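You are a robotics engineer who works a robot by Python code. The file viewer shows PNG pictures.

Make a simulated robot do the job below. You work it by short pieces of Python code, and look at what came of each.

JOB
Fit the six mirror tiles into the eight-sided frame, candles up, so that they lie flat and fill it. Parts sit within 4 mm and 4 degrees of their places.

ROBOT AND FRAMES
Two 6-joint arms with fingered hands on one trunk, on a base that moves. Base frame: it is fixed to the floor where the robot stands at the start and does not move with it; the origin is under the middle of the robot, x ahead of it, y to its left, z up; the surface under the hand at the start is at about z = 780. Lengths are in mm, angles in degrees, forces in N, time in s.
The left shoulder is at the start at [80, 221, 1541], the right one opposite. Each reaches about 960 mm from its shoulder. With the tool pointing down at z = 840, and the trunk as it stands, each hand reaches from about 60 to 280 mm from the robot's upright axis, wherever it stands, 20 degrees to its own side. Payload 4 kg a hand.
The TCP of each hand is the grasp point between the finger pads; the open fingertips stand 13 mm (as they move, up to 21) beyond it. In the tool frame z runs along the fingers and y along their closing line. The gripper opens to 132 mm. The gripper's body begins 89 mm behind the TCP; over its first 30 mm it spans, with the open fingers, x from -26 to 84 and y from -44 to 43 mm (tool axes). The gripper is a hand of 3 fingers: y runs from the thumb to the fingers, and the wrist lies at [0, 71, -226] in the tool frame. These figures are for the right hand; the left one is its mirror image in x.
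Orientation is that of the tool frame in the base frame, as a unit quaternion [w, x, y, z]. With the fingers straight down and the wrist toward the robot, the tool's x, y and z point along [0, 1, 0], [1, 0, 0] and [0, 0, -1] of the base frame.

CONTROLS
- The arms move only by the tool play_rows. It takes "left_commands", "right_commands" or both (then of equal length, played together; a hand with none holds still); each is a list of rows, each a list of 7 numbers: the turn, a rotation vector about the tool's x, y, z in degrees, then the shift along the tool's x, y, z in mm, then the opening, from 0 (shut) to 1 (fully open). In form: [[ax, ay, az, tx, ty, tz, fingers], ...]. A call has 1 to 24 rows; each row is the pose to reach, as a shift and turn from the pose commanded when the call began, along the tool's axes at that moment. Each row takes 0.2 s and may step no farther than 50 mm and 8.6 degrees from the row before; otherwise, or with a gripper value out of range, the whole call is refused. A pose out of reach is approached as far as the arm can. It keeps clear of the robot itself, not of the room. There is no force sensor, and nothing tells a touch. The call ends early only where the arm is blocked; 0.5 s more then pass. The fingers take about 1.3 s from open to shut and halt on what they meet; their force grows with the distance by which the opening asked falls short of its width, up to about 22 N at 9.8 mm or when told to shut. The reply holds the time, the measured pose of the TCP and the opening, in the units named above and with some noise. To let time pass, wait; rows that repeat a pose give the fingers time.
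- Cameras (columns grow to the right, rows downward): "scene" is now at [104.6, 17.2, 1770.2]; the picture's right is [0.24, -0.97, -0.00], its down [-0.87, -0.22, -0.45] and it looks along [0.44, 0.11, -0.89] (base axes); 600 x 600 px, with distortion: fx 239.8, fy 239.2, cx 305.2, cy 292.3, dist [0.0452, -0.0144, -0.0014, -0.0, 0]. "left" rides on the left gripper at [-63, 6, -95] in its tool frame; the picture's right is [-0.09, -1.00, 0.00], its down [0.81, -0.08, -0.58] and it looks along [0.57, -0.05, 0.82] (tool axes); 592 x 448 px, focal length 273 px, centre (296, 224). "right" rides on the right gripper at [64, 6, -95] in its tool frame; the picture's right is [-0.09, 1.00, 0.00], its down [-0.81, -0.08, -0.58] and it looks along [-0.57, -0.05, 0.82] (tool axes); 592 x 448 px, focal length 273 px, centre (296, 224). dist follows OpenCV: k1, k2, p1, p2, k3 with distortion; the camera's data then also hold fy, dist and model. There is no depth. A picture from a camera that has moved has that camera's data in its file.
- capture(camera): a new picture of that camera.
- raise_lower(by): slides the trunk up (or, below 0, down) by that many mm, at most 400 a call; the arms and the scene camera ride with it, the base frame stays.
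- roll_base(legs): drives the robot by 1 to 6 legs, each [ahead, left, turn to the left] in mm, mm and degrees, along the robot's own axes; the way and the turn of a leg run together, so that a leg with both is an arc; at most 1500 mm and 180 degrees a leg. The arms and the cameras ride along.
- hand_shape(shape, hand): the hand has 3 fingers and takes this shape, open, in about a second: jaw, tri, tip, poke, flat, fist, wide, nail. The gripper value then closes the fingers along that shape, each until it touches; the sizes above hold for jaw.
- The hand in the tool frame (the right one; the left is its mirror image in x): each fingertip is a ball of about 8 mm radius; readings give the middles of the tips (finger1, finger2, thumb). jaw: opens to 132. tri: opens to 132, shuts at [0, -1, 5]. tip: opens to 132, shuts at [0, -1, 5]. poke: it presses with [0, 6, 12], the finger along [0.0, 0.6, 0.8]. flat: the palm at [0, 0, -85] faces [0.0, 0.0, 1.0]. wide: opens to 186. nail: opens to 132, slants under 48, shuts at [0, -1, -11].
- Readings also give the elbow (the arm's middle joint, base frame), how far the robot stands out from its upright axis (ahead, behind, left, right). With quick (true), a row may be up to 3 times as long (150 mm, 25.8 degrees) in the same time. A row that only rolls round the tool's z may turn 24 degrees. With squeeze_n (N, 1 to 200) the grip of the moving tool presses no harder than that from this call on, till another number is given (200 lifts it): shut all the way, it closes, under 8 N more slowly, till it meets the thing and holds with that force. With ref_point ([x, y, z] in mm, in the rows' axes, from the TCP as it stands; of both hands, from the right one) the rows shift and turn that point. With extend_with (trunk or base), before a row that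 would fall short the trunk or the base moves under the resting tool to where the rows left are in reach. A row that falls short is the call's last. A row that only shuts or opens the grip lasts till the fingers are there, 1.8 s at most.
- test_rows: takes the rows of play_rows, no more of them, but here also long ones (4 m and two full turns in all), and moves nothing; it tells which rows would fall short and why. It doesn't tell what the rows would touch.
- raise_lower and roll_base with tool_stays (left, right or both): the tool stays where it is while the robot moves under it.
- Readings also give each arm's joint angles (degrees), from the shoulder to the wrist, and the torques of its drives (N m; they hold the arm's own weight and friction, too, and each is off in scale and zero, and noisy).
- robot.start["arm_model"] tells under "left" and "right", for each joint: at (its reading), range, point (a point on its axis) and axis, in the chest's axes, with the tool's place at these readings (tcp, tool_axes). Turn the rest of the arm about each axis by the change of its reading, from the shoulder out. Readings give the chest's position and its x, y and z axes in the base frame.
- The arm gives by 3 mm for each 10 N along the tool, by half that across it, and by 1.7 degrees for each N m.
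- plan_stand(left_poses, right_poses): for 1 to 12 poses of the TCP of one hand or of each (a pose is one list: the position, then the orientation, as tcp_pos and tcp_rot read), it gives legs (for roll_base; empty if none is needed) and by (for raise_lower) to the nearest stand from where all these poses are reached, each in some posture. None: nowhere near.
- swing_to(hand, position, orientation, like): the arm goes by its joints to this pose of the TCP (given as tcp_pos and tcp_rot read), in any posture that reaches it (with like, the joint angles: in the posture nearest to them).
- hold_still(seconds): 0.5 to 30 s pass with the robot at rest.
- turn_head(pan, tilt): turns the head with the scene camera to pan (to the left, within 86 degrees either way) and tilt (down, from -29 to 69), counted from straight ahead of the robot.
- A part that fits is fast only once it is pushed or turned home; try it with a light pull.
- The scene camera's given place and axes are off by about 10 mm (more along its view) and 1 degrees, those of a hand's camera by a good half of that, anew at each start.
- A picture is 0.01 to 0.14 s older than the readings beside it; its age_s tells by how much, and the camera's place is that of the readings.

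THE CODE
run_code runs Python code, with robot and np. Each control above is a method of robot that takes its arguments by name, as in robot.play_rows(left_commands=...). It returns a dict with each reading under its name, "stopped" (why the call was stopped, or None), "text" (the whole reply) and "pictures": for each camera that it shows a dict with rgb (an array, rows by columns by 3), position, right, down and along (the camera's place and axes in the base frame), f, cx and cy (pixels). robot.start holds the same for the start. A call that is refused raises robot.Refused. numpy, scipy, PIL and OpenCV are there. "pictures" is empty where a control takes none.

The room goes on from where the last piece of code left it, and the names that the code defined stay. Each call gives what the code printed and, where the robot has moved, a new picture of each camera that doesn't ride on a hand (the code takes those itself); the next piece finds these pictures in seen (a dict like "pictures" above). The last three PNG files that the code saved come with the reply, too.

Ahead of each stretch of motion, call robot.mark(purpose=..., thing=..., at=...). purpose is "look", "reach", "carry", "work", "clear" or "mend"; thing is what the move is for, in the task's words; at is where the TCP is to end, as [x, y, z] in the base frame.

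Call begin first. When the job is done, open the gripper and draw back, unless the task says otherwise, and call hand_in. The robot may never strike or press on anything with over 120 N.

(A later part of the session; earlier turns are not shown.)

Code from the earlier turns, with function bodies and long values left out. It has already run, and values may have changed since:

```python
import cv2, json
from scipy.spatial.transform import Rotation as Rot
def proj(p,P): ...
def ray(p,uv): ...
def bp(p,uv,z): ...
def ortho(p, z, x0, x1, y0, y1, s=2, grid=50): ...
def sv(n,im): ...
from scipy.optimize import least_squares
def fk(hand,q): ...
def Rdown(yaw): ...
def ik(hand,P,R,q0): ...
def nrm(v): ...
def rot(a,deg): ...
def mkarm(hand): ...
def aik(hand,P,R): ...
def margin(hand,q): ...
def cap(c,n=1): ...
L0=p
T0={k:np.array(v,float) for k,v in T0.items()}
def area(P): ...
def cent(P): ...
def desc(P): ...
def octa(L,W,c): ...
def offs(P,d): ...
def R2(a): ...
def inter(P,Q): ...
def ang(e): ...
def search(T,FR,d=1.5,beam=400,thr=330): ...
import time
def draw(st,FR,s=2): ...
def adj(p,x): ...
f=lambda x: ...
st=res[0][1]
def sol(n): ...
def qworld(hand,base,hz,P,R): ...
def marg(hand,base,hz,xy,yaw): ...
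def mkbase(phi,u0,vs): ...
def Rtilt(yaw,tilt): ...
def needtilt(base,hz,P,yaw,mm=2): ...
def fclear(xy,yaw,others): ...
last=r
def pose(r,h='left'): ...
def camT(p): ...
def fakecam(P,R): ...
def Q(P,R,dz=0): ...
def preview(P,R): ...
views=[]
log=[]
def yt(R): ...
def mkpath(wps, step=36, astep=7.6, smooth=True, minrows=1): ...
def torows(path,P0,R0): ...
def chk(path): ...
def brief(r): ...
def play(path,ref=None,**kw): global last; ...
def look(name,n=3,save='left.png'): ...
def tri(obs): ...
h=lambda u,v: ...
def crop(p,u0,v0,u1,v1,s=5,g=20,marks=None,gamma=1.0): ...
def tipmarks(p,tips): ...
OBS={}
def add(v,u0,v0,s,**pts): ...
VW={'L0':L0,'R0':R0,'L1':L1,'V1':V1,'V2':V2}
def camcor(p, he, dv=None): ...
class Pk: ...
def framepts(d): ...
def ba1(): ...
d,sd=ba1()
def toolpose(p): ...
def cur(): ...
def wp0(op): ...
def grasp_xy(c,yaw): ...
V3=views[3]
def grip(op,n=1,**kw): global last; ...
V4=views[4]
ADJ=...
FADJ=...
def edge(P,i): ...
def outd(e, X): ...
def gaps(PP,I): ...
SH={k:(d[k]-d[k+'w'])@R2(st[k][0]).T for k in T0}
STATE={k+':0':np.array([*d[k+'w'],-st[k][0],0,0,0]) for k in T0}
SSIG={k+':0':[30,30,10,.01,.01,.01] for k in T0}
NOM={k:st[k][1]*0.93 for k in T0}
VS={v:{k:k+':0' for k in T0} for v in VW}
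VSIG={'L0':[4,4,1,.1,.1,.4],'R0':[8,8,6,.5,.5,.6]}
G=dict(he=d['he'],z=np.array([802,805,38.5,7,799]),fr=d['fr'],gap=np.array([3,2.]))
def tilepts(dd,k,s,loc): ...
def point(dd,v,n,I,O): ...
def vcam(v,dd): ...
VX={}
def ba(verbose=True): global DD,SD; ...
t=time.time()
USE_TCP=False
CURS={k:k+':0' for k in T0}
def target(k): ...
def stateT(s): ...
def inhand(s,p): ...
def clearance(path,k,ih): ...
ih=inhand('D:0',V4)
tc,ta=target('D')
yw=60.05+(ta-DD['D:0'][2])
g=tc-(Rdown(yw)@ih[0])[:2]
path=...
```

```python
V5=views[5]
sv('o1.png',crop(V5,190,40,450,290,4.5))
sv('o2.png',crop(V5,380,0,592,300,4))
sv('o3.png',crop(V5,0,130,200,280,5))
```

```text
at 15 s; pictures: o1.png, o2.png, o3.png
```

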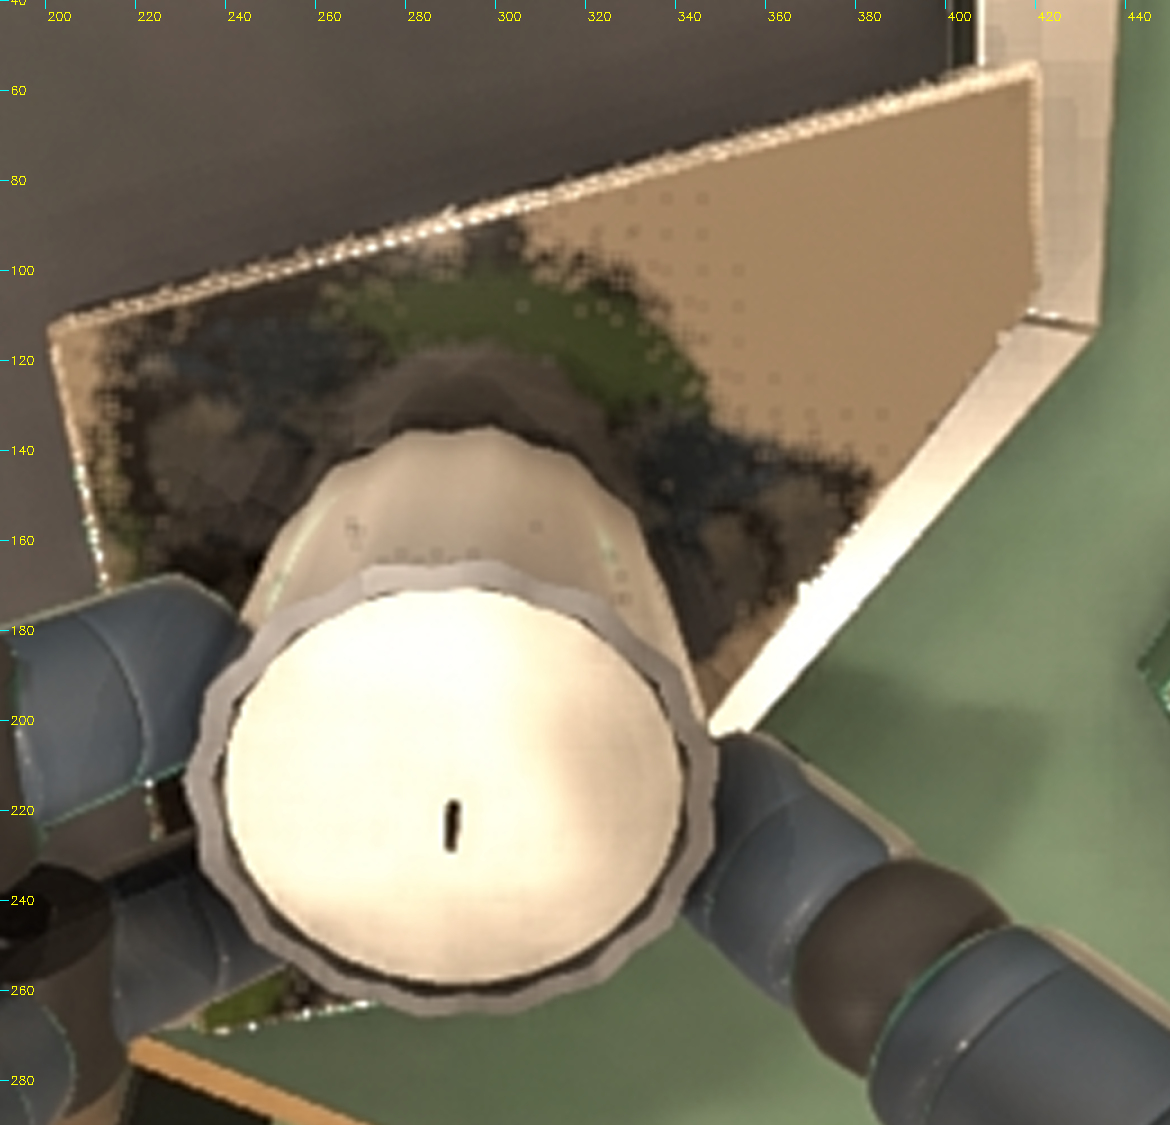

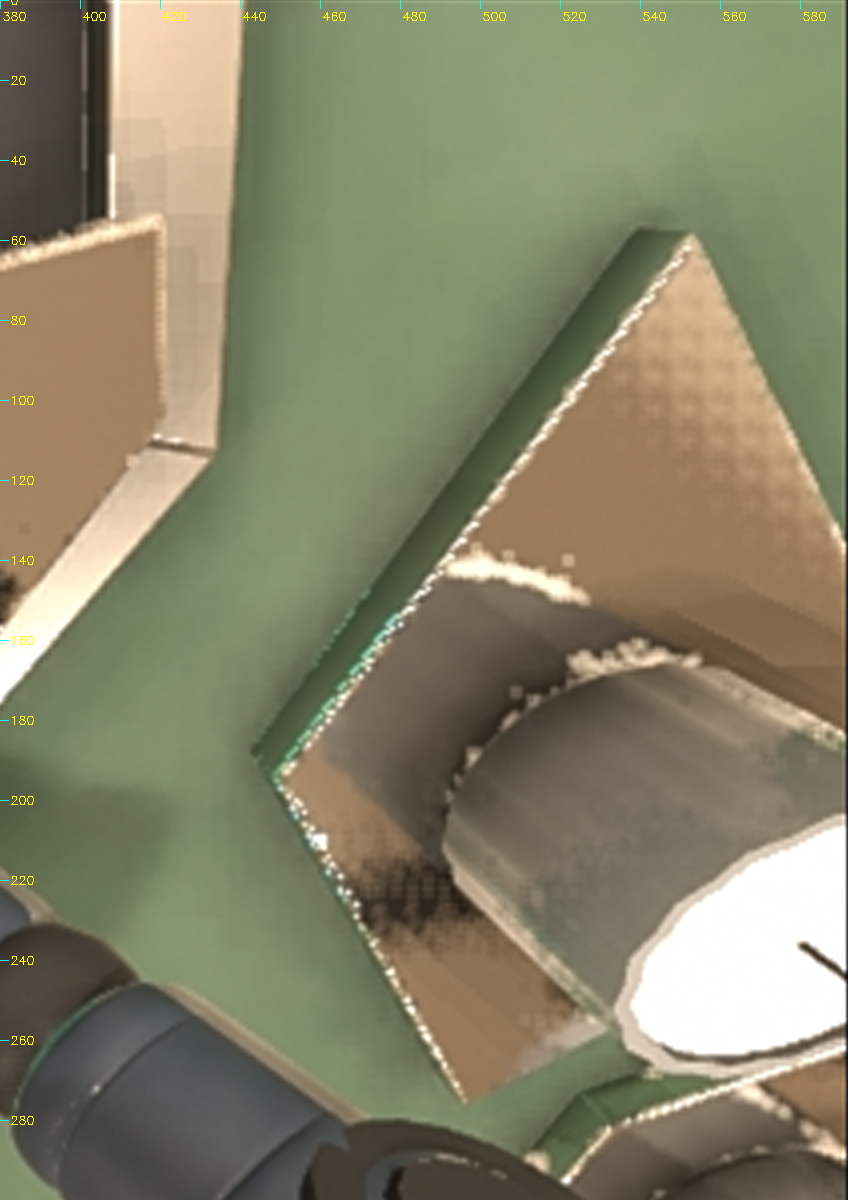

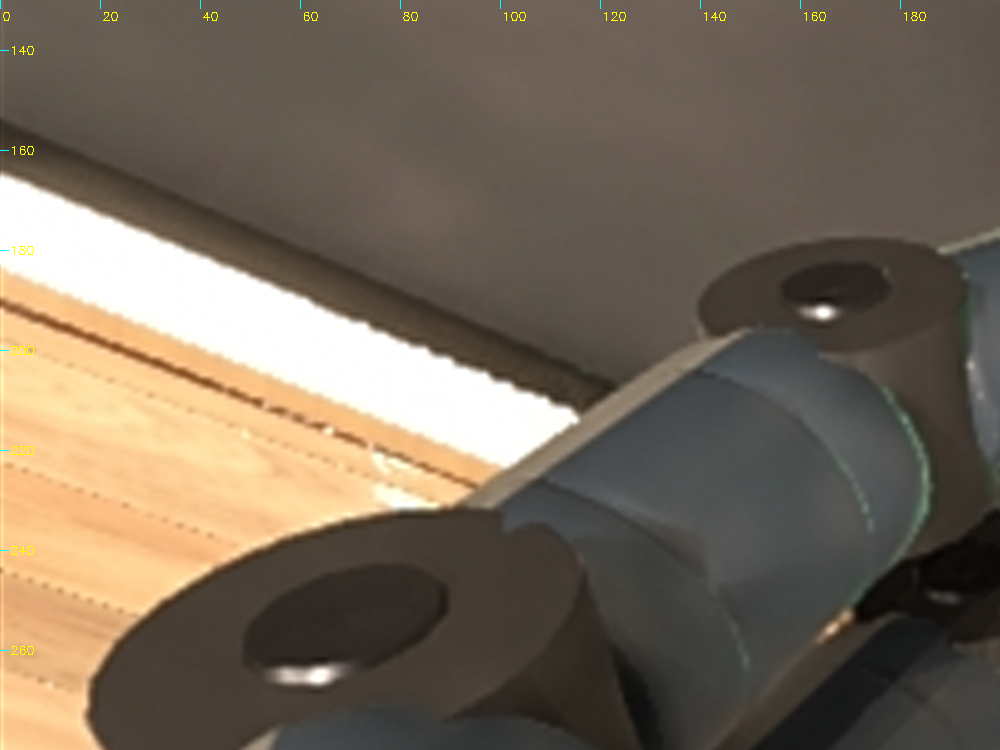

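```python
LOBS={}
def addl(v,u0,v0,s,**lines):
    for k,pts in lines.items():
        for a,b in pts: LOBS.setdefault(v,[]).append((k.split('_'),np.array([u0+a/s,v0+b/s])))
def newview(v,p,**states):
    VW[v]=p; OBS.setdefault(v,{}); VS[v]=dict(CURS); VS[v].update(states)
def newstate(s,x,sig): STATE[s]=np.array(x,float); SSIG[s]=sig
FLAT=[30,30,10,.01,.01,.01]; FREE=[30,30,20,30,20,20]
import scipy.sparse as sp
def vres(dd,v,I,O):
    c=vcam(v,dd); ob=OBS[v]; r1=np.zeros((0,2)); r2=np.zeros(0)
    if ob: r1=proj(c,[point(dd,v,n,I,O) for n in ob])-np.array(list(ob.values()))
    if v in LOBS:
        cache={}; r2=[]
        for (a,b),uv in LOBS[v]:
            if (a,b) not in cache:
                A_,B_=np.array(point(dd,v,a,I,O))-c['position'],np.array(point(dd,v,b,I,O))-c['position']
                n=np.cross(A_,B_)@np.c_[c['right'],c['down'],c['along']]; cache[(a,b)]=n/np.hypot(n[0],n[1])
            r2.append(cache[(a,b)]@[uv[0]-c['cx'],uv[1]-c['cy'],c['f']])
        r2=np.array(r2)
    return r1,r2
def ba(verbose=True,show=None):
    global DD,SD
    pk=Pk(); pri=[]
    def A(n,v,sig,mean=None): pk.add(n,v,sig); pri.extend(np.ravel(v if mean is None else mean))
    A('he',G['he'],[4,4,4,.5,.5,.5],np.zeros(6))
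    for v in VW: A(v,VX.get(v,np.zeros(6)),VSIG.get(v,[.7,.7,.5,.08,.08,.08]),np.zeros(6))
    for k in T0: A(k,SH[k],30); A('n'+k,NOM[k],30)
    for s in STATE: A(s,STATE[s],SSIG[s])
    for n in('z','fr','gap'): A(n,G[n],30)
    x=np.array(pk.x); sg=np.array(pk.sig); pri=np.array(pri)
    def blk(dd,v):
        if v=='gap':
            gt,gf=gaps({k:dd[k]+dd['n'+k] for k in T0},octa(*dd['fr'][3:6])); return np.r_[(gt-dd['gap'][0]).ravel(),(gf-dd['gap'][1]).ravel()]/0.25
        I,O=framepts(dd); r1,r2=vres(dd,v,I,O); return np.r_[r1.ravel(),r2]/0.5
    deps={'gap':list(T0)+['n'+k for k in T0]+['fr','gap']}
    for v in VW:
        names=list(OBS[v])+[n for (ab,_) in LOBS.get(v,[]) for n in ab]; ks={n[0] for n in names if n[0] in T0}
        deps[v]=['he',v,'z','fr']+list(ks)+[VS[v][k] for k in ks]
    for it in range(12):
        dd=pk.get(x); H=np.diag(1/sg**2); g=(x-pri)/sg**2; cost=0
        for v,dp in deps.items():
            r=blk(dd,v)
            if not len(r): continue
            idx=np.concatenate([np.arange(pk.i[n][0],pk.i[n][0]+int(np.prod(pk.i[n][1]))) for n in dp]); J=np.zeros((len(r),len(idx)))
            for c_,i in enumerate(idx):
                x[i]+=1e-3; J[:,c_]=(blk(dd,v)-r)/1e-3; x[i]-=1e-3
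            w=1/np.sqrt(1+(r/2)**2); H[np.ix_(idx,idx)]+=J.T@(J*w[:,None]); g[idx]+=J.T@(w*r); cost+=(w*r*r).sum()/2
        dx=-np.linalg.solve(H,g); x+=dx
        if np.abs(dx).max()<0.03: break
    dd=pk.get(x.copy()); sd=pk.get(np.sqrt(np.diag(np.linalg.inv(H)))); I,O=framepts(dd)
    if verbose:
        for v in VW:
            if show and v not in show: continue
            o,l=vres(dd,v,I,O); a=np.r_[o.ravel(),l]
            print(v,'rms',np.sqrt((a**2).mean()).round(2),[(n,e.round(1).tolist()) for n,e in zip(OBS[v],o) if np.abs(e).max()>1.0],[('_'.join(n[0]),float(e.round(1))) for n,e in zip(LOBS.get(v,[]),l) if abs(e)>1.0],dd[v].round(2).tolist())
        for n in('he','z','fr','gap'): print(n,dd[n],sd[n])
        print('it',it,'cost',round(cost,1))
    for k in T0: SH[k]=dd[k].copy(); NOM[k]=dd['n'+k].copy()
    for n in G: G[n]=dd[n].copy()
    for v in VW: VX[v]=dd[v].copy()
    for s_ in STATE: STATE[s_]=np.where(np.array(SSIG[s_])>0.9,dd[s_],STATE[s_])
    DD,SD=dd,sd
newstate('D:1',[594,135,-17.7,26,0,0],FREE)
newview('V5',V5,D='D:1')
add('V5',190,40,4.5,D0=(47,326),D4=(1039,59),D3=(1041,296),Dw=(453,799))
addl('V5',190,40,4.5,D1_D2=[(370,1006),(225,1034)],D0_D1=[(102,590),(150,835)],o6_o7=[(752,730)])
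add('V5',380,0,4,E0=(693,232),E0b=(638,228),E1=(276,775),E1b=(252,752),E2=(466,1103),Ew=(800,943),o7=(217,452),F0=(610,1128))
addl('V5',380,0,4,i7_i0=[(109,20),(108,200)],i7b_i0b=[(84,20),(85,200)],o7_o0=[(243,10)],o6_o7=[(3,705)],E0_E4=[(845,545)])
addl('V5',0,130,5,i4_i5=[(3,174),(575,410)],i4b_i5b=[(3,119),(612,386)],o4_o5=[(3,267),(495,465)])
t=time.time(); ba(); print(time.time()-t); print(DD['D:1'],SD['D:1'],target('D'))
ih=inhand('D:1',V5); print(ih)
```

```text
L0 rms 0.36 [('A2', [-1.0, -0.1])] [] [-2.01, 0.61, -0.61, -0.01, 0.0, 0.07]
R0 rms 0.56 [('F0', [-1.0, 0.3]), ('D2', [-0.5, -2.0])] [] [7.58, 8.15, 8.19, 0.15, -0.42, -0.32]
L1 rms 0.42 [] [] [0.12, -0.25, 0.07, -0.01, -0.01, -0.0]
V1 rms 0.43 [('D3', [0.6, 1.4]), ('A2', [1.0, 0.2])] [] [-0.18, 0.19, -0.08, 0.13, 0.0, -0.02]
V2 rms 0.32 [] [] [-0.0, 0.63, -0.19, -0.05, -0.05, -0.06]
V3 rms 0.46 [('F0', [1.7, 0.8])] [] [0.01, -0.78, 0.28, -0.0, -0.01, 0.03]
V5 rms 13.95 [('F0', [85.7, -28.8])] [] [0.06, 0.13, 0.03, -0.06, -0.02, 0.06]
he [ 0.33 -1.97  5.21 -0.17 -0.31  0.64] [1.05 2.08 1.86 0.08 0.13 0.15]
z [802.35 806.31  38.96   8.45 799.06] [2.72 2.76 0.23 0.19 2.78]
fr [633.49 232.72 -17.59 269.27 175.6   39.86  13.34] [1.53 1.38 0.2  1.07 0.72 0.25 0.16]
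gap [2.34 0.47] [0.52 0.46]
it 3 cost 308.1
3.1755645275115967
[597.9  136.23 -16.29  21.32  -1.84   3.77] [1.22 1.13 0.3  0.42 0.32 0.28] (array([594.07, 136.41]), np.float64(-17.589782137393417))
(array([-3.68,  1.83, 32.55]), array([[-0.9 , -0.44, -0.07],
       [-0.44,  0.9 ,  0.02],
       [ 0.05,  0.04, -1.  ]]))
at 15 s; pictures: none, as the robot has not moved
```

```python
OBS['V5'].pop('F0'); ba(show=['V5']); print(DD['D:1'])
def tool_for(s,p,xy,yaw,ztop):
    t,Ri=inhand(s,p); R=rot([0,0,1],yaw)@Ri.T; return np.r_[xy,ztop]-R@t,R
def playT(poses,ref=None,**kw):
    global last
    P0,R0=ref if ref is not None else cur()
    rows=[[*map(float,np.degrees(Rot.from_matrix(R0.T@R).as_rotvec())),*map(float,R0.T@(P-P0)),float(o)] for P,R,o in poses]
    r=robot.play_rows(left_commands=rows,**kw); last=r; log.append((rows,{k:v for k,v in r.items() if k!='pictures'})); brief(r)
    if r['stopped']: print(r['text'])
    return r
def fdir(u,v): return R2(DD['fr'][2])@np.array([u,v],float)
tc,ta=target('D'); zf=DD['z'][4]+DD['z'][3]; print('seated top z',zf)
xy=tc+fdir(0,4.5)
ps=[(*tool_for('D:1',V5,xy,ta,z),0) for z in (zf+15,zf+10,zf+5)]
for P,R,o in ps: print(P,np.round(yt(R),1),Q(P,R))
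robot.mark(purpose='carry',thing='first mirror tile',at=[*map(float,ps[-1][0])])
r=playT(ps,squeeze_n=11); V6=look('inD'); print(wp0(0))
sv('o1.png',crop(V6,190,30,460,290,4.5))
```

```text
V5 rms 0.35 [] [] [0.01, 0.17, 0.18, -0.06, -0.01, -0.04]
he [ 0.76 -2.04  4.88 -0.2  -0.46  0.63] [1.05 2.08 1.86 0.08 0.13 0.15]
z [802.71 806.85  38.89   8.42 799.6 ] [2.72 2.75 0.23 0.19 2.78]
fr [633.8  233.07 -17.65 269.8  175.65  39.9   13.3 ] [1.53 1.38 0.2  1.07 0.72 0.25 0.16]
gap [2.35 0.54] [0.52 0.46]
it 2 cost 70.7
[598.07 136.25 -16.42  21.54  -1.84   3.82]
seated top z 808.0116979216504
[589.97 137.61 854.62] [98.4  0.9] [ 47.64 -20.28   0.   100.4   40.25 -73.06  88.62]
[589.97 137.61 849.62] [98.4  0.9] [ 47.64 -20.06   0.    99.37  40.41 -72.44  88.07]
[589.97 137.61 844.62] [98.4  0.9] [ 47.64 -19.83   0.    98.34  40.58 -71.83  87.52]
stopped None t 16.3 tcp [590.3 138.5 846.6] yaw,tilt [98.69  0.86] z [0.0622, 0.0248, -0.9978] w 33.7 q [48.3, -20.2, 0.0, 99.1, 40.2, -72.6, 87.6] chest [112.9, 119.6, 1539.9] tips [[-12.6, 28.8, 4.7], [11.9, 21.6, 5.3], [-0.1, -23.9, 3.1]]
view 6 inD mount [-63.11   6.65 -92.19]
(np.float64(589.9288856829492), np.float64(139.80885055360588), np.float64(844.2160394867457), np.float64(98.68749015232368), np.float64(0.9919601337150834), 0)
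at 16 s; pictures: scene, left.png, o1.png
```

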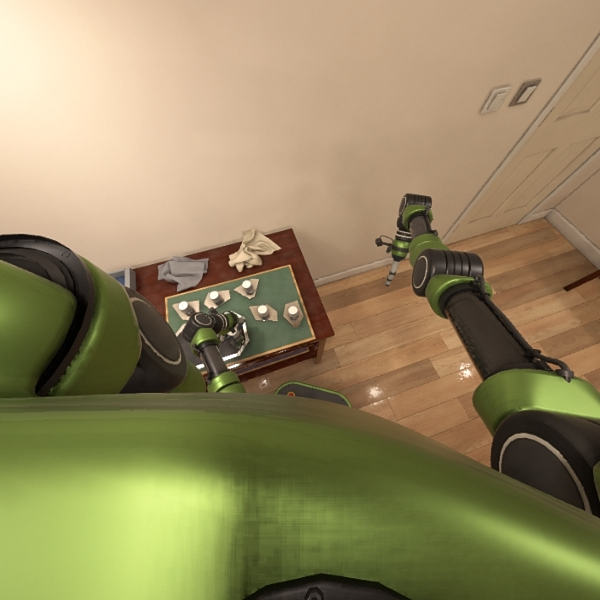

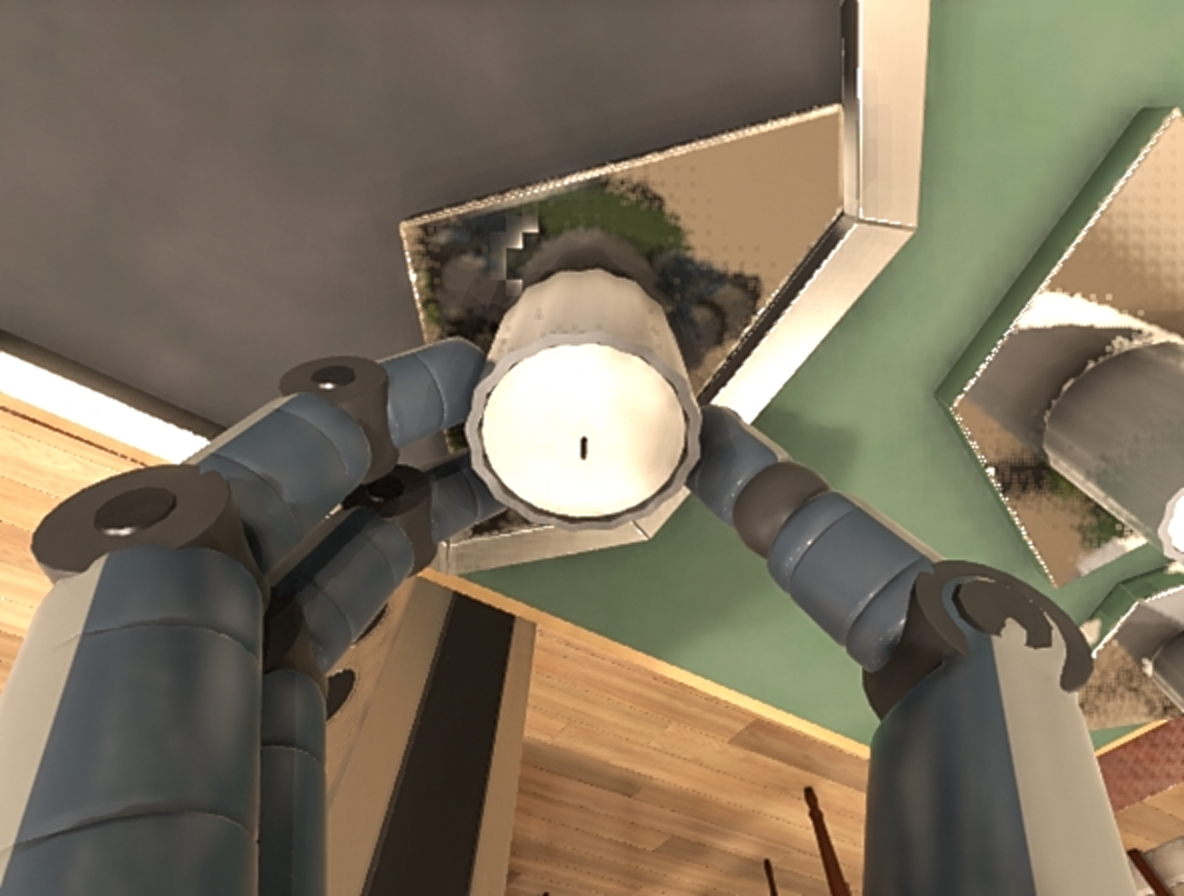

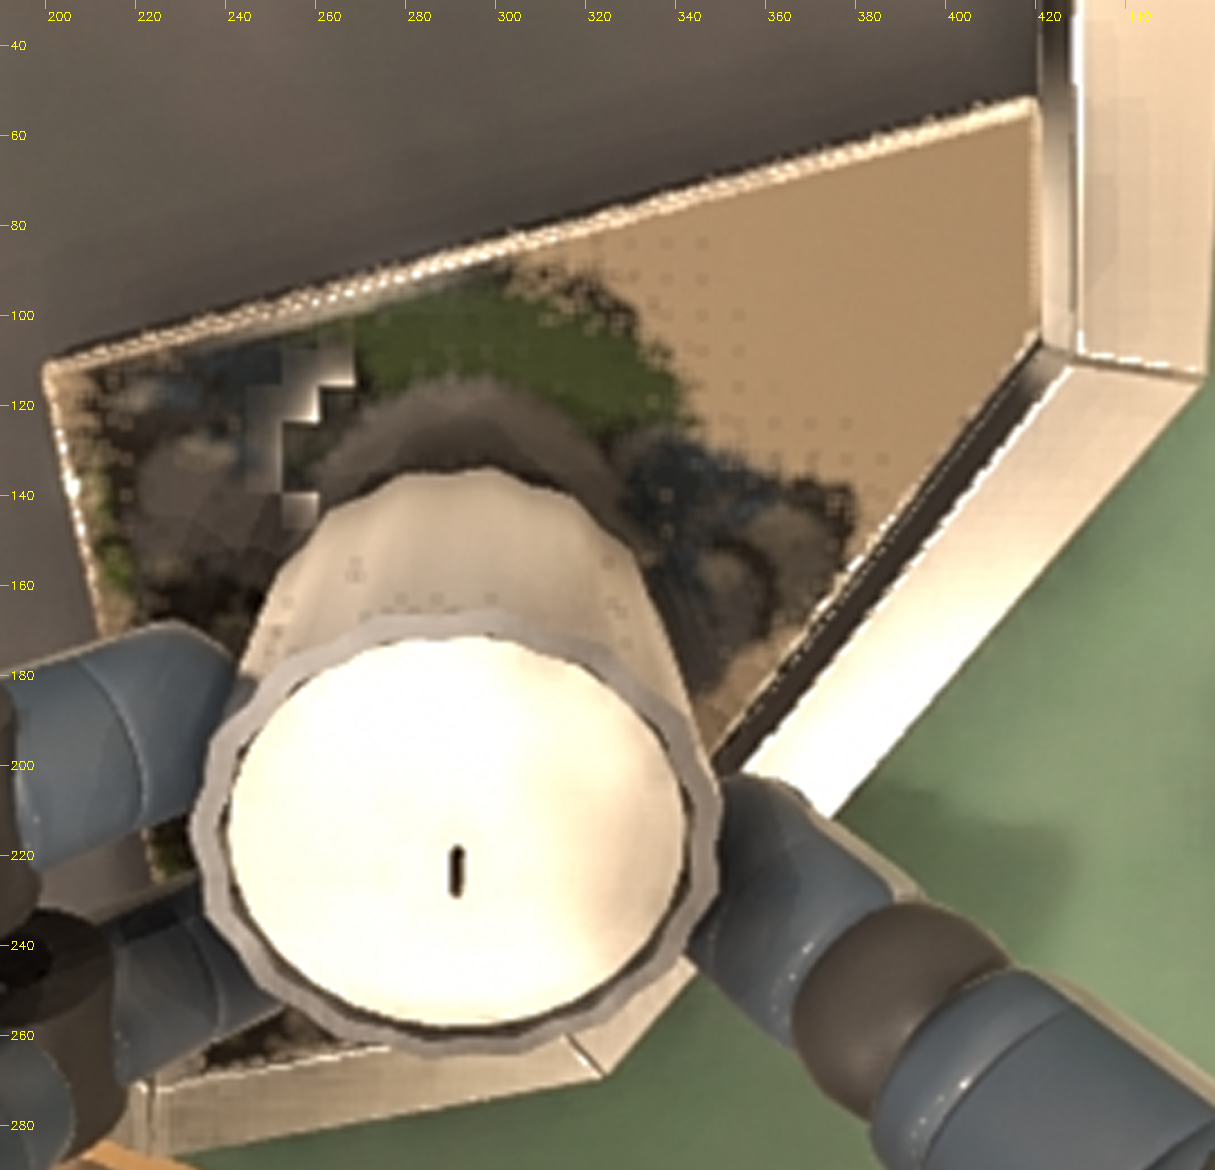

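```python
sv('o2.png',crop(V6,400,0,592,320,3.5))
sv('o3.png',crop(V6,0,140,200,280,5))
```

```text
at 16 s; pictures: o2.png, o3.png
```

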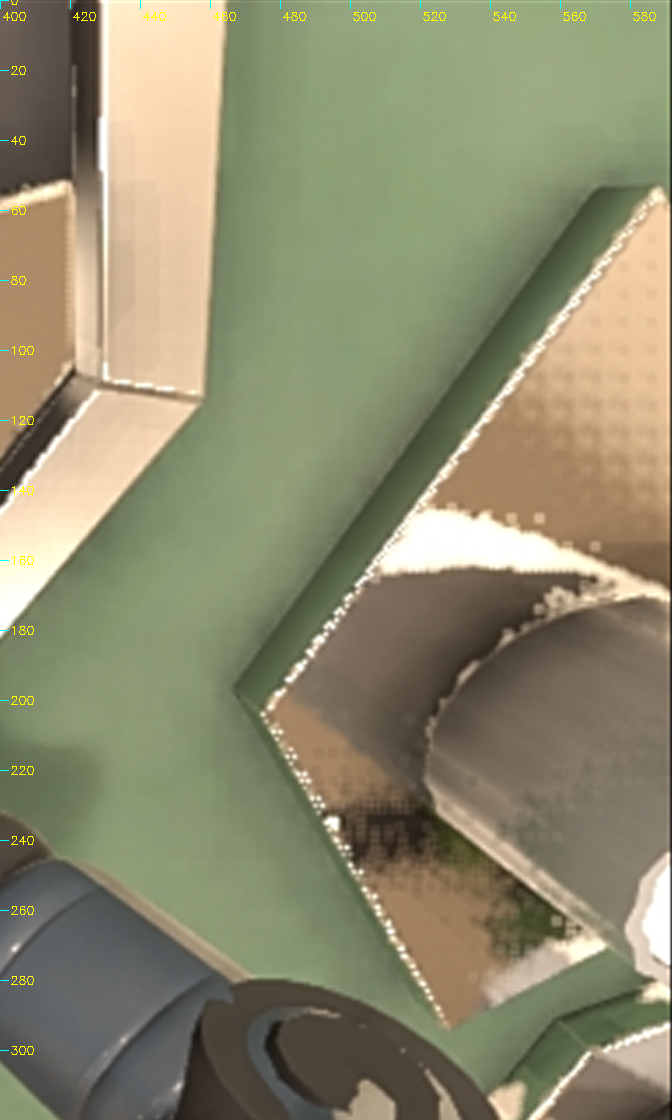

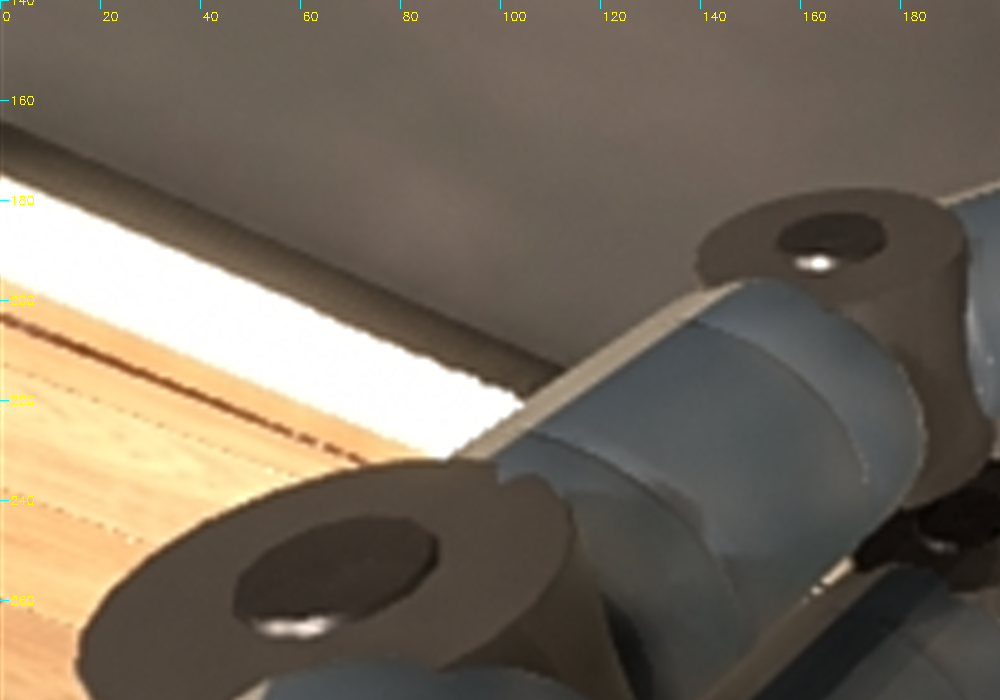

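```python
newstate('D:2',[594,141,-17.7,10,0,0],FREE)
newview('V6',V6,D='D:2')
add('V6',190,30,4.5,D0=(42,364),D4=(1037,95),D3=(1042,334),Dw=(457,845),i7=(1074,360),o7=(1205,376),o6=(607,1078),i5=(149,1088))
addl('V6',190,30,4.5,D1_D2=[(385,1047),(210,1080)],D0_D1=[(98,632),(153,878)],D2_D3=[(735,715),(860,566)],o6_o7=[(832,817)],i6_i7=[(745,768),(930,540)],o5_o6=[(200,1152)],i7_i0=[(1072,10),(1076,200)],i7b_i0b=[(1037,10),(1039,80)])
add('V6',400,0,3.5,E0=(659,184),E0b=(597,186),E1=(260,714),E1b=(232,690),E2=(449,1030),F1=(590,1051))
addl('V6',400,0,3.5,o7_o0=[(226,10)],i7_i0=[(100,10)])
addl('V6',0,140,5,i4_i5=[(3,176),(522,401)],i4b_i5b=[(3,121),(562,369)],o4_o5=[(3,277),(440,458)])
ba(show=['V5','V6']); print(DD['D:2'],SD['D:2'],target('D'))
def infr(s):
    f=DD['fr']; x=DD[s]; k=s[0]; uv=R2(-f[2])@(x[:2]-f[:2]); print(s,'off nominal (u,v,yaw)',(uv-NOM[k]).round(2),round(x[2]-f[2],2),'bottom over floor',round(DD['z'][0]+x[3]-DD['z'][3]-DD['z'][4],2),'tilt',x[4:])
infr('D:2'); print(inhand('D:2',V6))
def outline(v,dd=None):
    dd=DD; c=vcam(v,dd); I,O=framepts(dd); m=[]
    for Pq,z in((I,dd['z'][1]),(O,dd['z'][1]),(I,dd['z'][4])):
        X=np.c_[Pq,np.full(8,z)]; X=np.concatenate([np.linspace(X[i],X[(i+1)%8],12) for i in range(8)])
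        ok=(X-c['position'])@c['along']>20; m.append((proj(c,X[ok]),(0,255,255),'c'))
    for k in T0:
        X=tilepts(dd,k,VS[v][k],np.c_[dd[k],np.zeros(len(dd[k]))])
        if ((X-c['position'])@c['along']).min()>20: m.append((proj(c,X),(255,0,0),'c')); m.append((proj(c,tilepts(dd,k,VS[v][k],[[0,0,dd['z'][2]]])),(255,0,0),'o'))
    return m
sv('o1.png',crop(V6,0,0,592,340,2.5,marks=outline('V6')))
```

```text
V5 rms 0.34 [] [] [0.06, 0.66, 0.1, -0.04, -0.01, -0.04]
V6 rms 0.44 [] [('D2_D3', -1.8)] [-0.07, -0.56, 0.26, -0.05, -0.01, -0.01]
he [ 0.53 -2.03  4.62 -0.21 -0.47  0.68] [1.01 2.04 1.81 0.07 0.12 0.14]
z [802.51 806.75  39.01   8.5  799.03] [2.64 2.66 0.21 0.16 2.67]
fr [634.05 234.14 -17.73 270.84 176.53  40.24  13.11] [1.44 1.2  0.18 1.   0.65 0.21 0.11]
gap [2.35 0.81] [0.51 0.43]
it 3 cost 87.5
[595.82 142.77 -17.31  10.35   0.84  -0.14] [1.18 0.99 0.29 0.39 0.31 0.28] (array([594.28, 137.45]), np.float64(-17.728438837655588))
D:2 off nominal (u,v,yaw) [-0.15  5.54] 0.42 bottom over floor 5.32 tilt [ 0.84 -0.14]
(array([-4.2 ,  1.49, 31.74]), array([[-0.9 , -0.44, -0.06],
       [-0.44,  0.9 ,  0.  ],
       [ 0.05,  0.03, -1.  ]]))
at 16 s; pictures: o1.png
```

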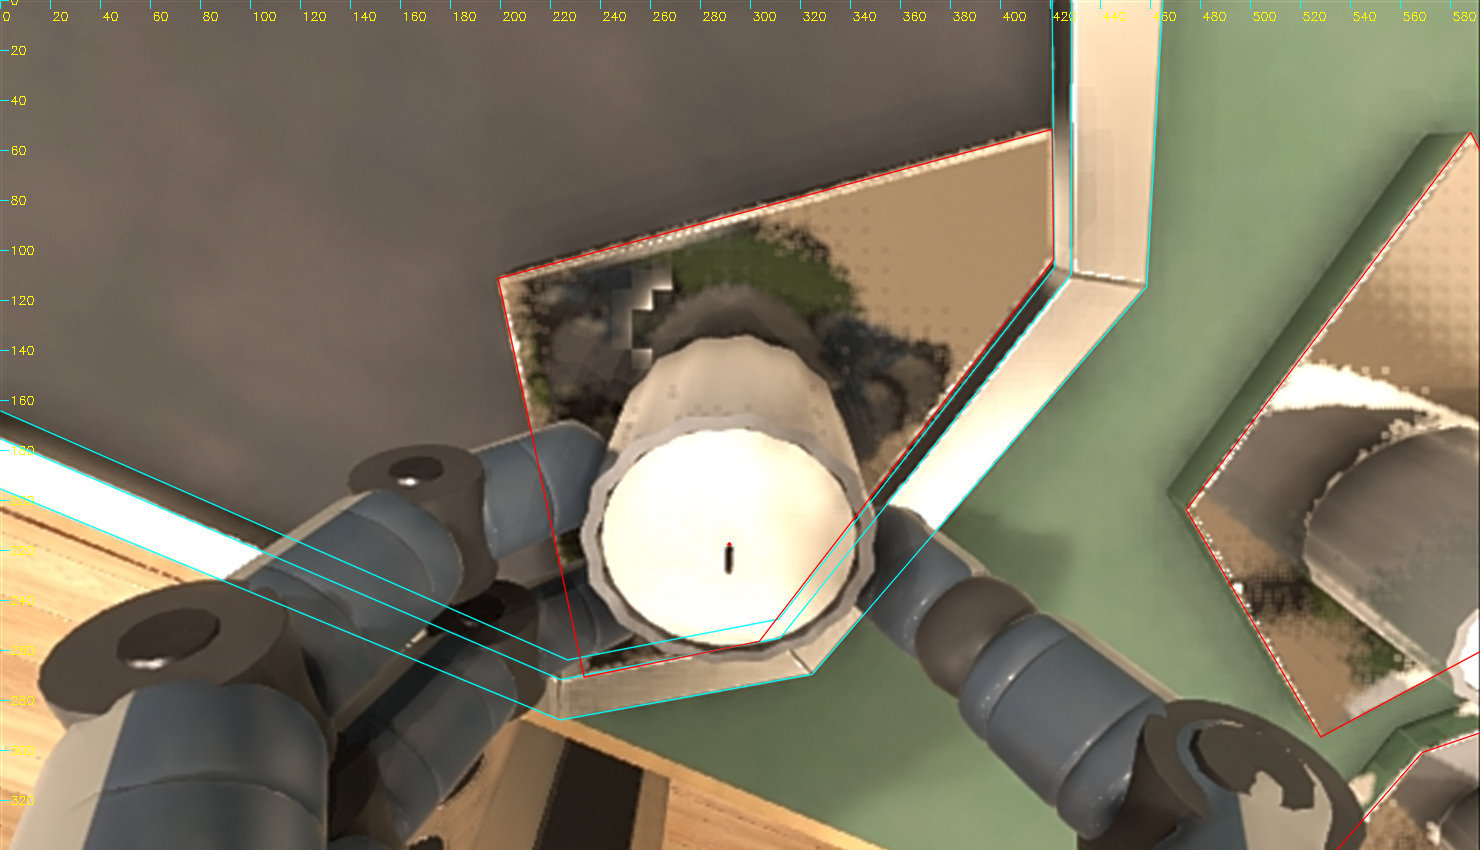

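```python
tc,ta=target('D'); zf=DD['z'][4]+DD['z'][3]
ps=[(*tool_for('D:2',V6,tc+fdir(0,v_),ta,z),0) for v_,z in ((2.5,zf+2.8),(0,zf+1.3),(0,zf-0.8))]
for P,R,o in ps: print(P,np.round(yt(R),1))
robot.mark(purpose='carry',thing='first mirror tile',at=[*map(float,ps[-1][0])])
r=playT(ps); V7=look('setD'); print(wp0(0))
newstate('D:3',[*tc,ta,zf-DD['z'][0],0,0],FREE); DD['D:3']=STATE['D:3'].copy(); newview('V7',V7,D='D:3'); DD['V7']=DD['V6'].copy()
sv('o1.png',crop(V7,190,30,460,290,4.5))
sv('o2.png',crop(V7,0,0,592,340,2.5,marks=outline('V7')))
```

```text
[589.21 137.37 841.75] [98.3  0.2]
[588.45 134.99 840.25] [98.3  0.2]
[588.45 134.99 838.15] [98.3  0.2]
stopped None t 17.2 tcp [588.  134.  841.3] yaw,tilt [98.25  0.2 ] z [0.0612, 0.0124, -0.998] w 33.6 q [47.8, -20.1, 0.0, 97.9, 41.1, -71.9, 86.8] chest [112.2, 119.5, 1540.0] tips [[-12.6, 28.8, 4.7], [12.3, 22.5, 4.0], [-0.1, -23.9, 3.1]]
view 7 setD mount [-64.73   4.64 -94.23]
(np.float64(589.6328360690386), np.float64(133.4295504228057), np.float64(840.9156730117414), np.float64(98.2739457749455), np.float64(0.2765034504617473), 0)
at 17 s; pictures: scene, left.png, o1.png, o2.png
```

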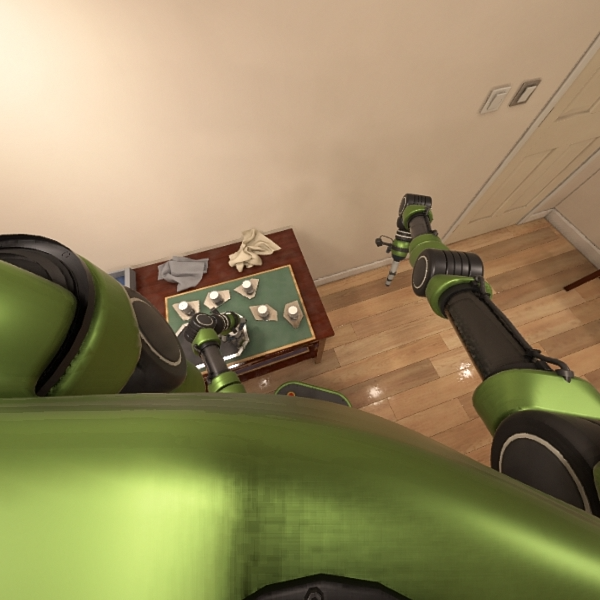

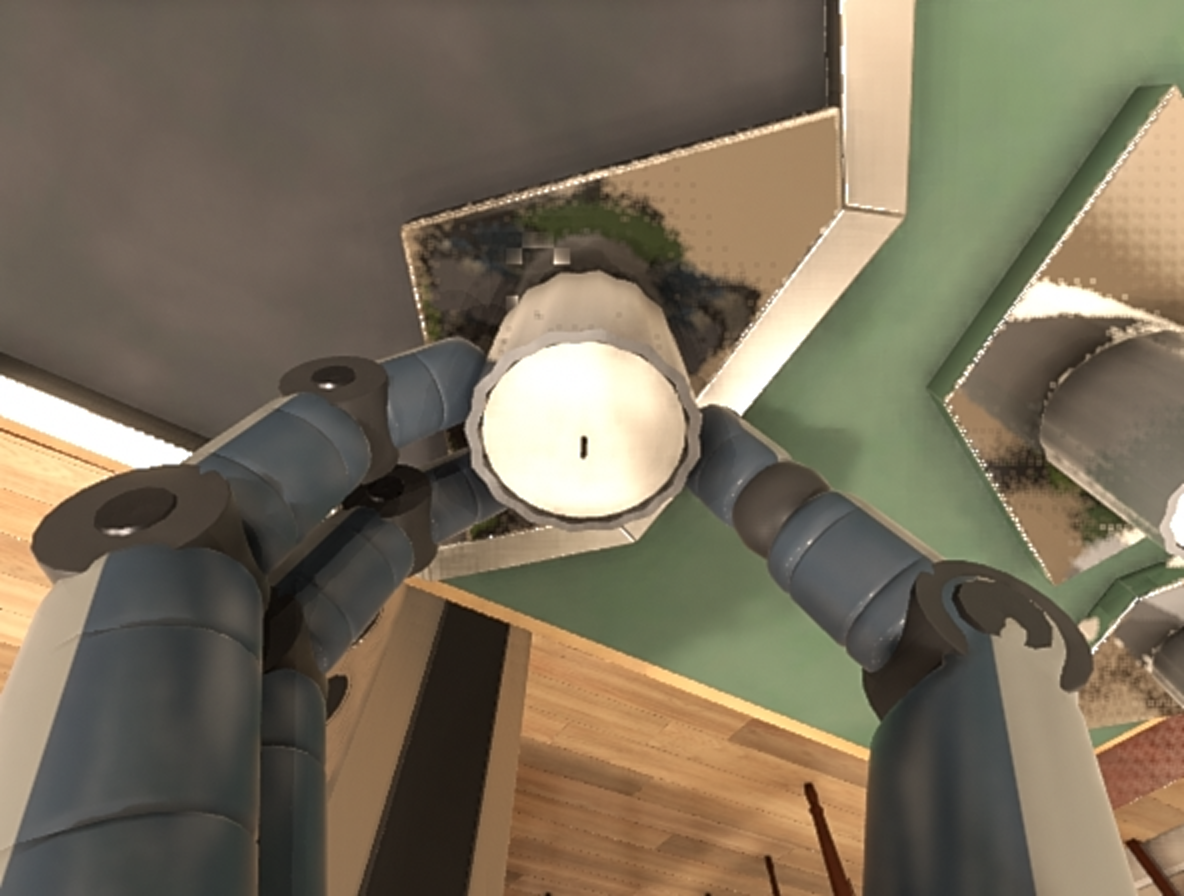

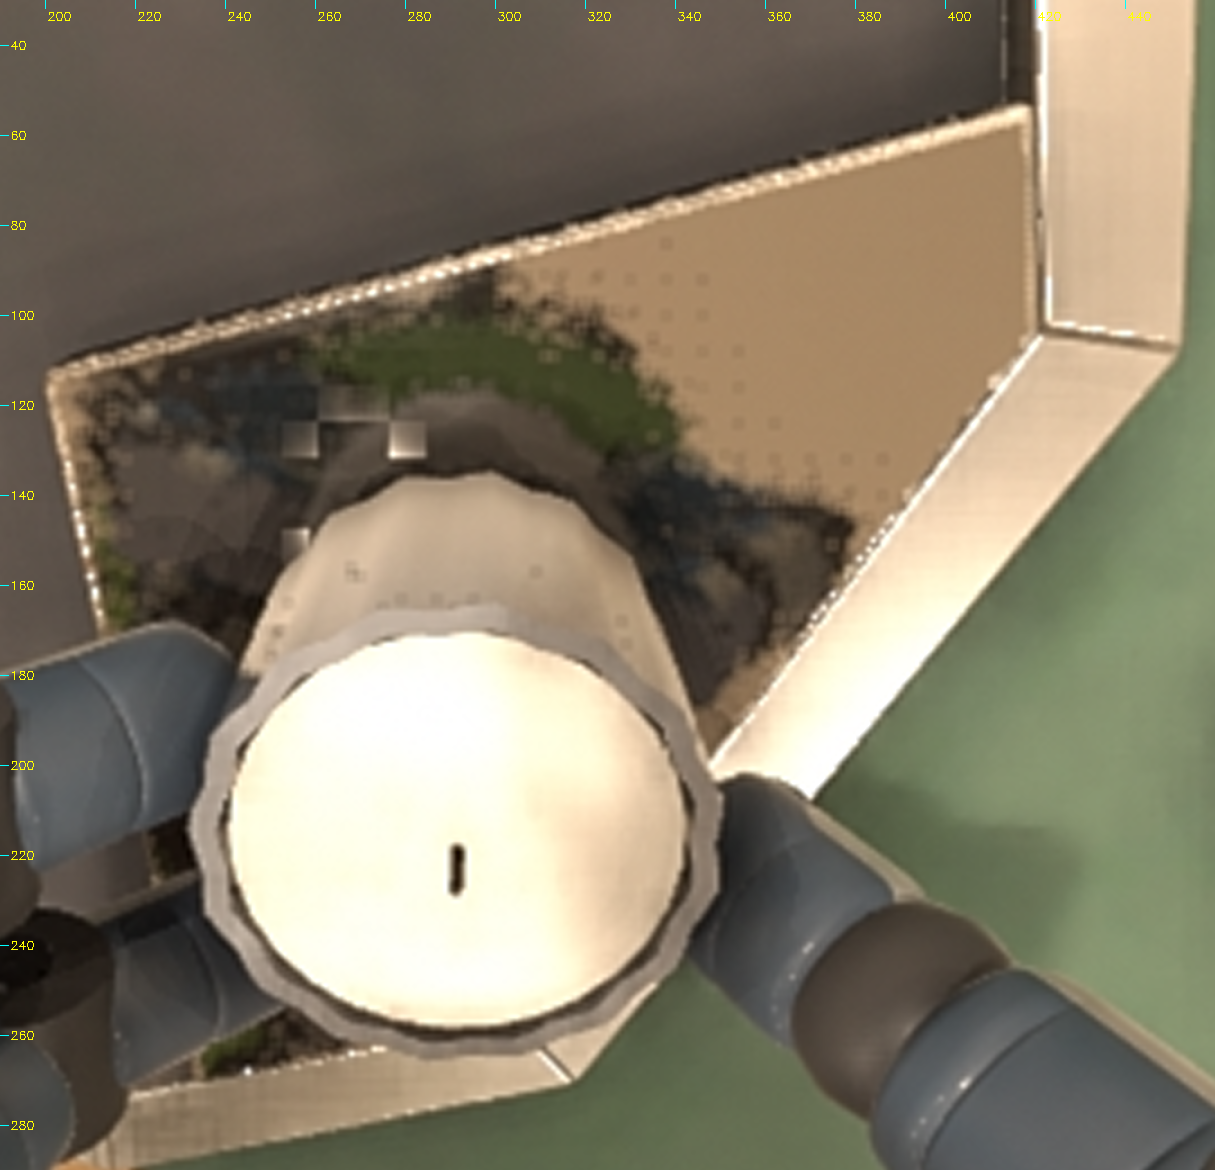

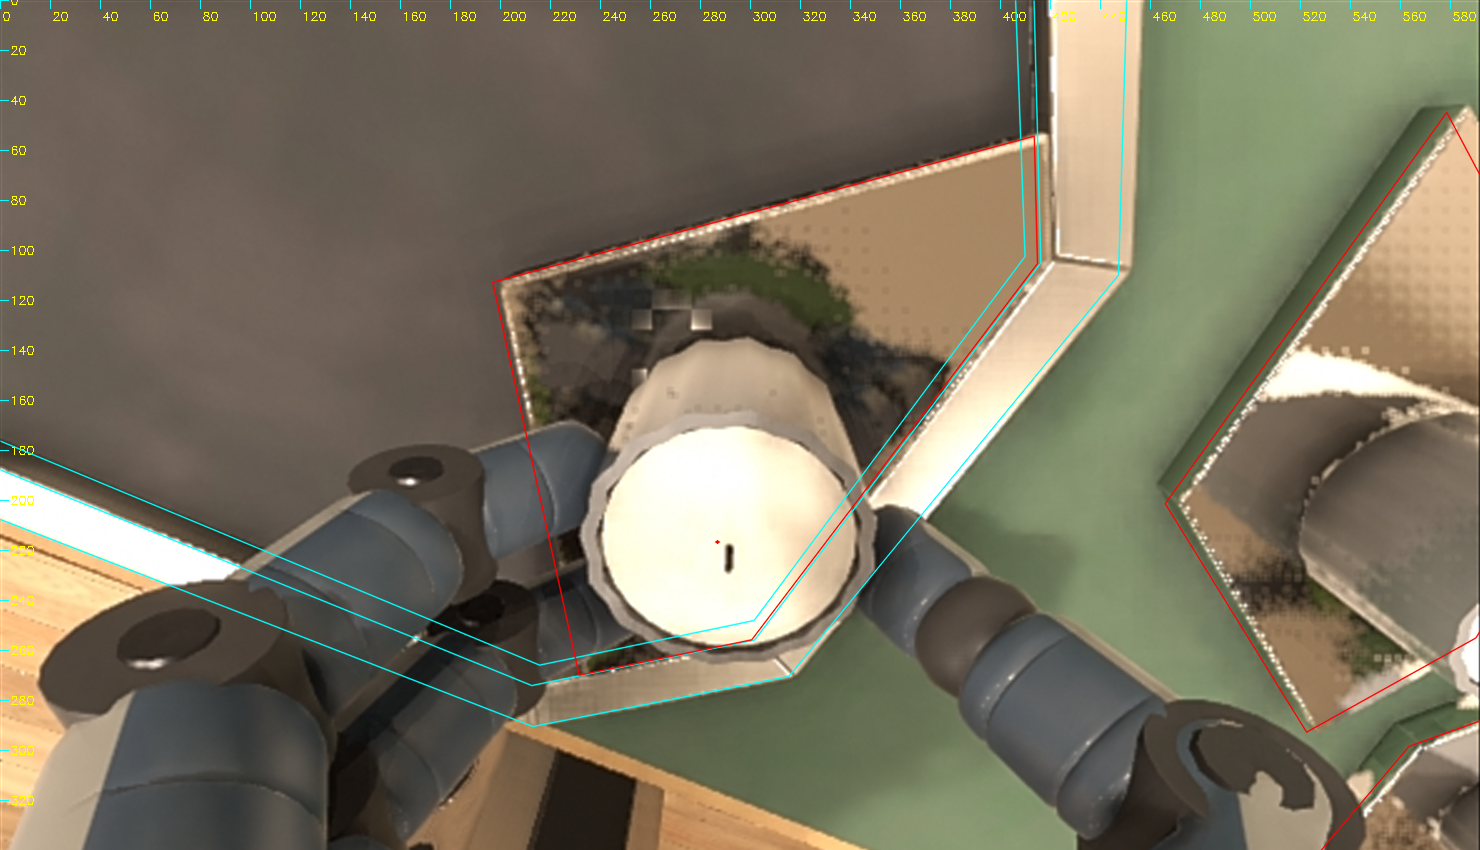

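```python
add('V7',190,30,4.5,D0=(45,373),D4=(1029,102),D3=(1037,331),Dw=(457,843),i7=(1044,330),o7=(1182,349),o6=(575,1082))
addl('V7',190,30,4.5,D1_D2=[(385,1048),(215,1080)],D0_D1=[(100,632),(153,878)],o6_o7=[(815,795)],o5_o6=[(160,1163)],i7_i0=[(1036,10),(1039,90)],i7b_i0b=[(1003,10),(1005,90)],o7_o0=[(1195,10)])
add('V7',0,0,2.5,E0=(1467,105),E1=(1179,501),E2=(1317,730))
addl('V7',0,0,2.5,i4_i5=[(2,468),(230,565)],i4b_i5b=[(2,440),(255,546)])
def fusepose(p):
    # average the two noisy readings of the tool pose
    if p.get('fused') or 'tcp' not in p: return
    P1,R1=toolpose(p); P2,R2_=p['tcp']; P=(P1+P2)/2; R=Rot.from_matrix([R1,R2_]).mean().as_matrix()
    p.update(fakecam(P,R)); p['fused']=True
for v in VW:
    if v!='R0': fusepose(VW[v])
fusepose(V4)
ba(show=['V1','V2','V3','V5','V6','V7']); infr('D:3'); print(DD['D:3'])
```

```text
V1 rms 0.43 [('D3', [0.4, 1.4]), ('A2', [1.0, 0.1])] [] [0.33, -0.1, -0.35, 0.1, 0.02, 0.02]
V2 rms 0.31 [] [] [0.03, 0.25, 0.31, 0.0, -0.05, 0.01]
V3 rms 0.42 [('F0', [1.6, 0.1])] [] [-0.25, -0.26, 0.34, 0.01, -0.03, 0.01]
V5 rms 0.34 [] [] [0.02, 0.65, 0.39, -0.0, -0.01, 0.0]
V6 rms 0.43 [] [('D2_D3', -1.7)] [0.03, -0.51, -0.22, -0.01, -0.02, -0.0]
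V7 rms 0.35 [] [('i4_i5', 1.3)] [-0.14, -0.03, -0.46, -0.05, -0.01, -0.04]
he [ 0.53 -1.7   3.94 -0.21 -0.53  0.68] [1.   2.02 1.79 0.07 0.12 0.14]
z [803.94 808.21  38.95   8.51 800.48] [2.6  2.61 0.21 0.16 2.63]
fr [634.41 233.61 -17.76 270.65 176.58  40.25  13.03] [1.41 1.14 0.17 0.98 0.63 0.2  0.1 ]
gap [2.31 1.03] [0.51 0.43]
it 3 cost 96.2
D:3 off nominal (u,v,yaw) [-0.29 -0.43] 0.21 bottom over floor 0.42 tilt [-0.07  0.15]
[594.36 136.77 -17.54   5.47  -0.07   0.15]
at 17 s; pictures: none, as the robot has not moved
```

```python
def relrows(ps,P0,R0): return [[*map(float,np.degrees(Rot.from_matrix(R0.T@R).as_rotvec())),*map(float,R0.T@(P-P0)),float(o)] for P,R,o in ps]
def toT(path,R0=None):
    # path rows -> poses; any start rotation that yaw/tilt cannot express fades out over the first rows
    out=[(w[:3],Rtilt(w[3],-w[4]),w[5]) for w in path]
    if R0 is not None:
        y,t=yt(R0); e=Rot.from_matrix(Rtilt(y,-t).T@R0).as_rotvec(); n=len(out)
        out=[(P,R@Rot.from_rotvec(e*np.clip(1-(i-1)/max(2,min(4,n-2)),0,1)).as_matrix(),o) for i,(P,R,o) in enumerate(out)]
    return out
_look=look
def look(name,n=2,save=None):
    p=cap('left',n); p['name']=name; p['tcp']=pose(last); p['w']=last['left_gripper_width']; views.append(p); fusepose(p)
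    P,R=toolpose(p); print('view',name,P,np.round(yt(R),2))
    if save: sv(save,cv2.resize(p['rgb'],None,fx=2,fy=2,interpolation=cv2.INTER_CUBIC))
    return p
P,R=cur(); w0=wp0(0.42)
robot.mark(purpose='clear',thing='first mirror tile',at=[float(P[0]),float(P[1]),885])
grip(0.42)
g=grasp_xy(DD['C:0'][:2],90)
path=mkpath([w0,(P[0],P[1],875,w0[3],0,0.42),(P[0]+25,P[1]-22,900,97,0,0.45),(*g,905,90,0,0.5)],step=32)
robot.mark(purpose='reach',thing='second mirror tile',at=[*map(float,g),905])
r=playT(toT(path,R)); V8=look('hoverC')
newstate('D:4',[*DD['D:3'][:3],5.0,0,0],[30,30,10,10,.01,.01]); DD['D:4']=STATE['D:4'].copy(); CURS['D']='D:4'
def preview_view(v,p,**st_):
    newview(v,p,**st_); DD[v]=np.zeros(6)
    for s in STATE:
        if s not in DD: DD[s]=STATE[s].copy()
preview_view('V8',V8)
sv('o1.png',crop(V8,0,0,592,400,2.5,marks=outline('V8')))
```

```text
stopped None t 18.3 tcp [588.1 132.9 839.2] yaw,tilt [98.14  0.31] z [0.0631, 0.0145, -0.9979] w 54.9 q [47.8, -20.1, 0.0, 97.8, 41.1, -71.8, 86.8] chest [112.7, 119.5, 1540.4] tips [[-11.8, 36.3, 5.6], [12.3, 34.6, 4.7], [0.0, -35.6, 4.3]]
stopped None t 20.8 tcp [754.4 -10.2 902.4] yaw,tilt [90.    0.11] z [0.002, 0.002, -1.0] w 64.4 q [30.1, 10.5, 0.0, 77.6, 38.6, -76.2, 103.4] chest [114.4, 120.0, 1541.9] tips [[-11.6, 39.9, 5.4], [11.5, 39.7, 5.2], [0.8, -41.8, 3.7]]
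view hoverC [755.19  -9.62 901.51] [90.06  0.1 ]
at 21 s; pictures: scene, o1.png
```

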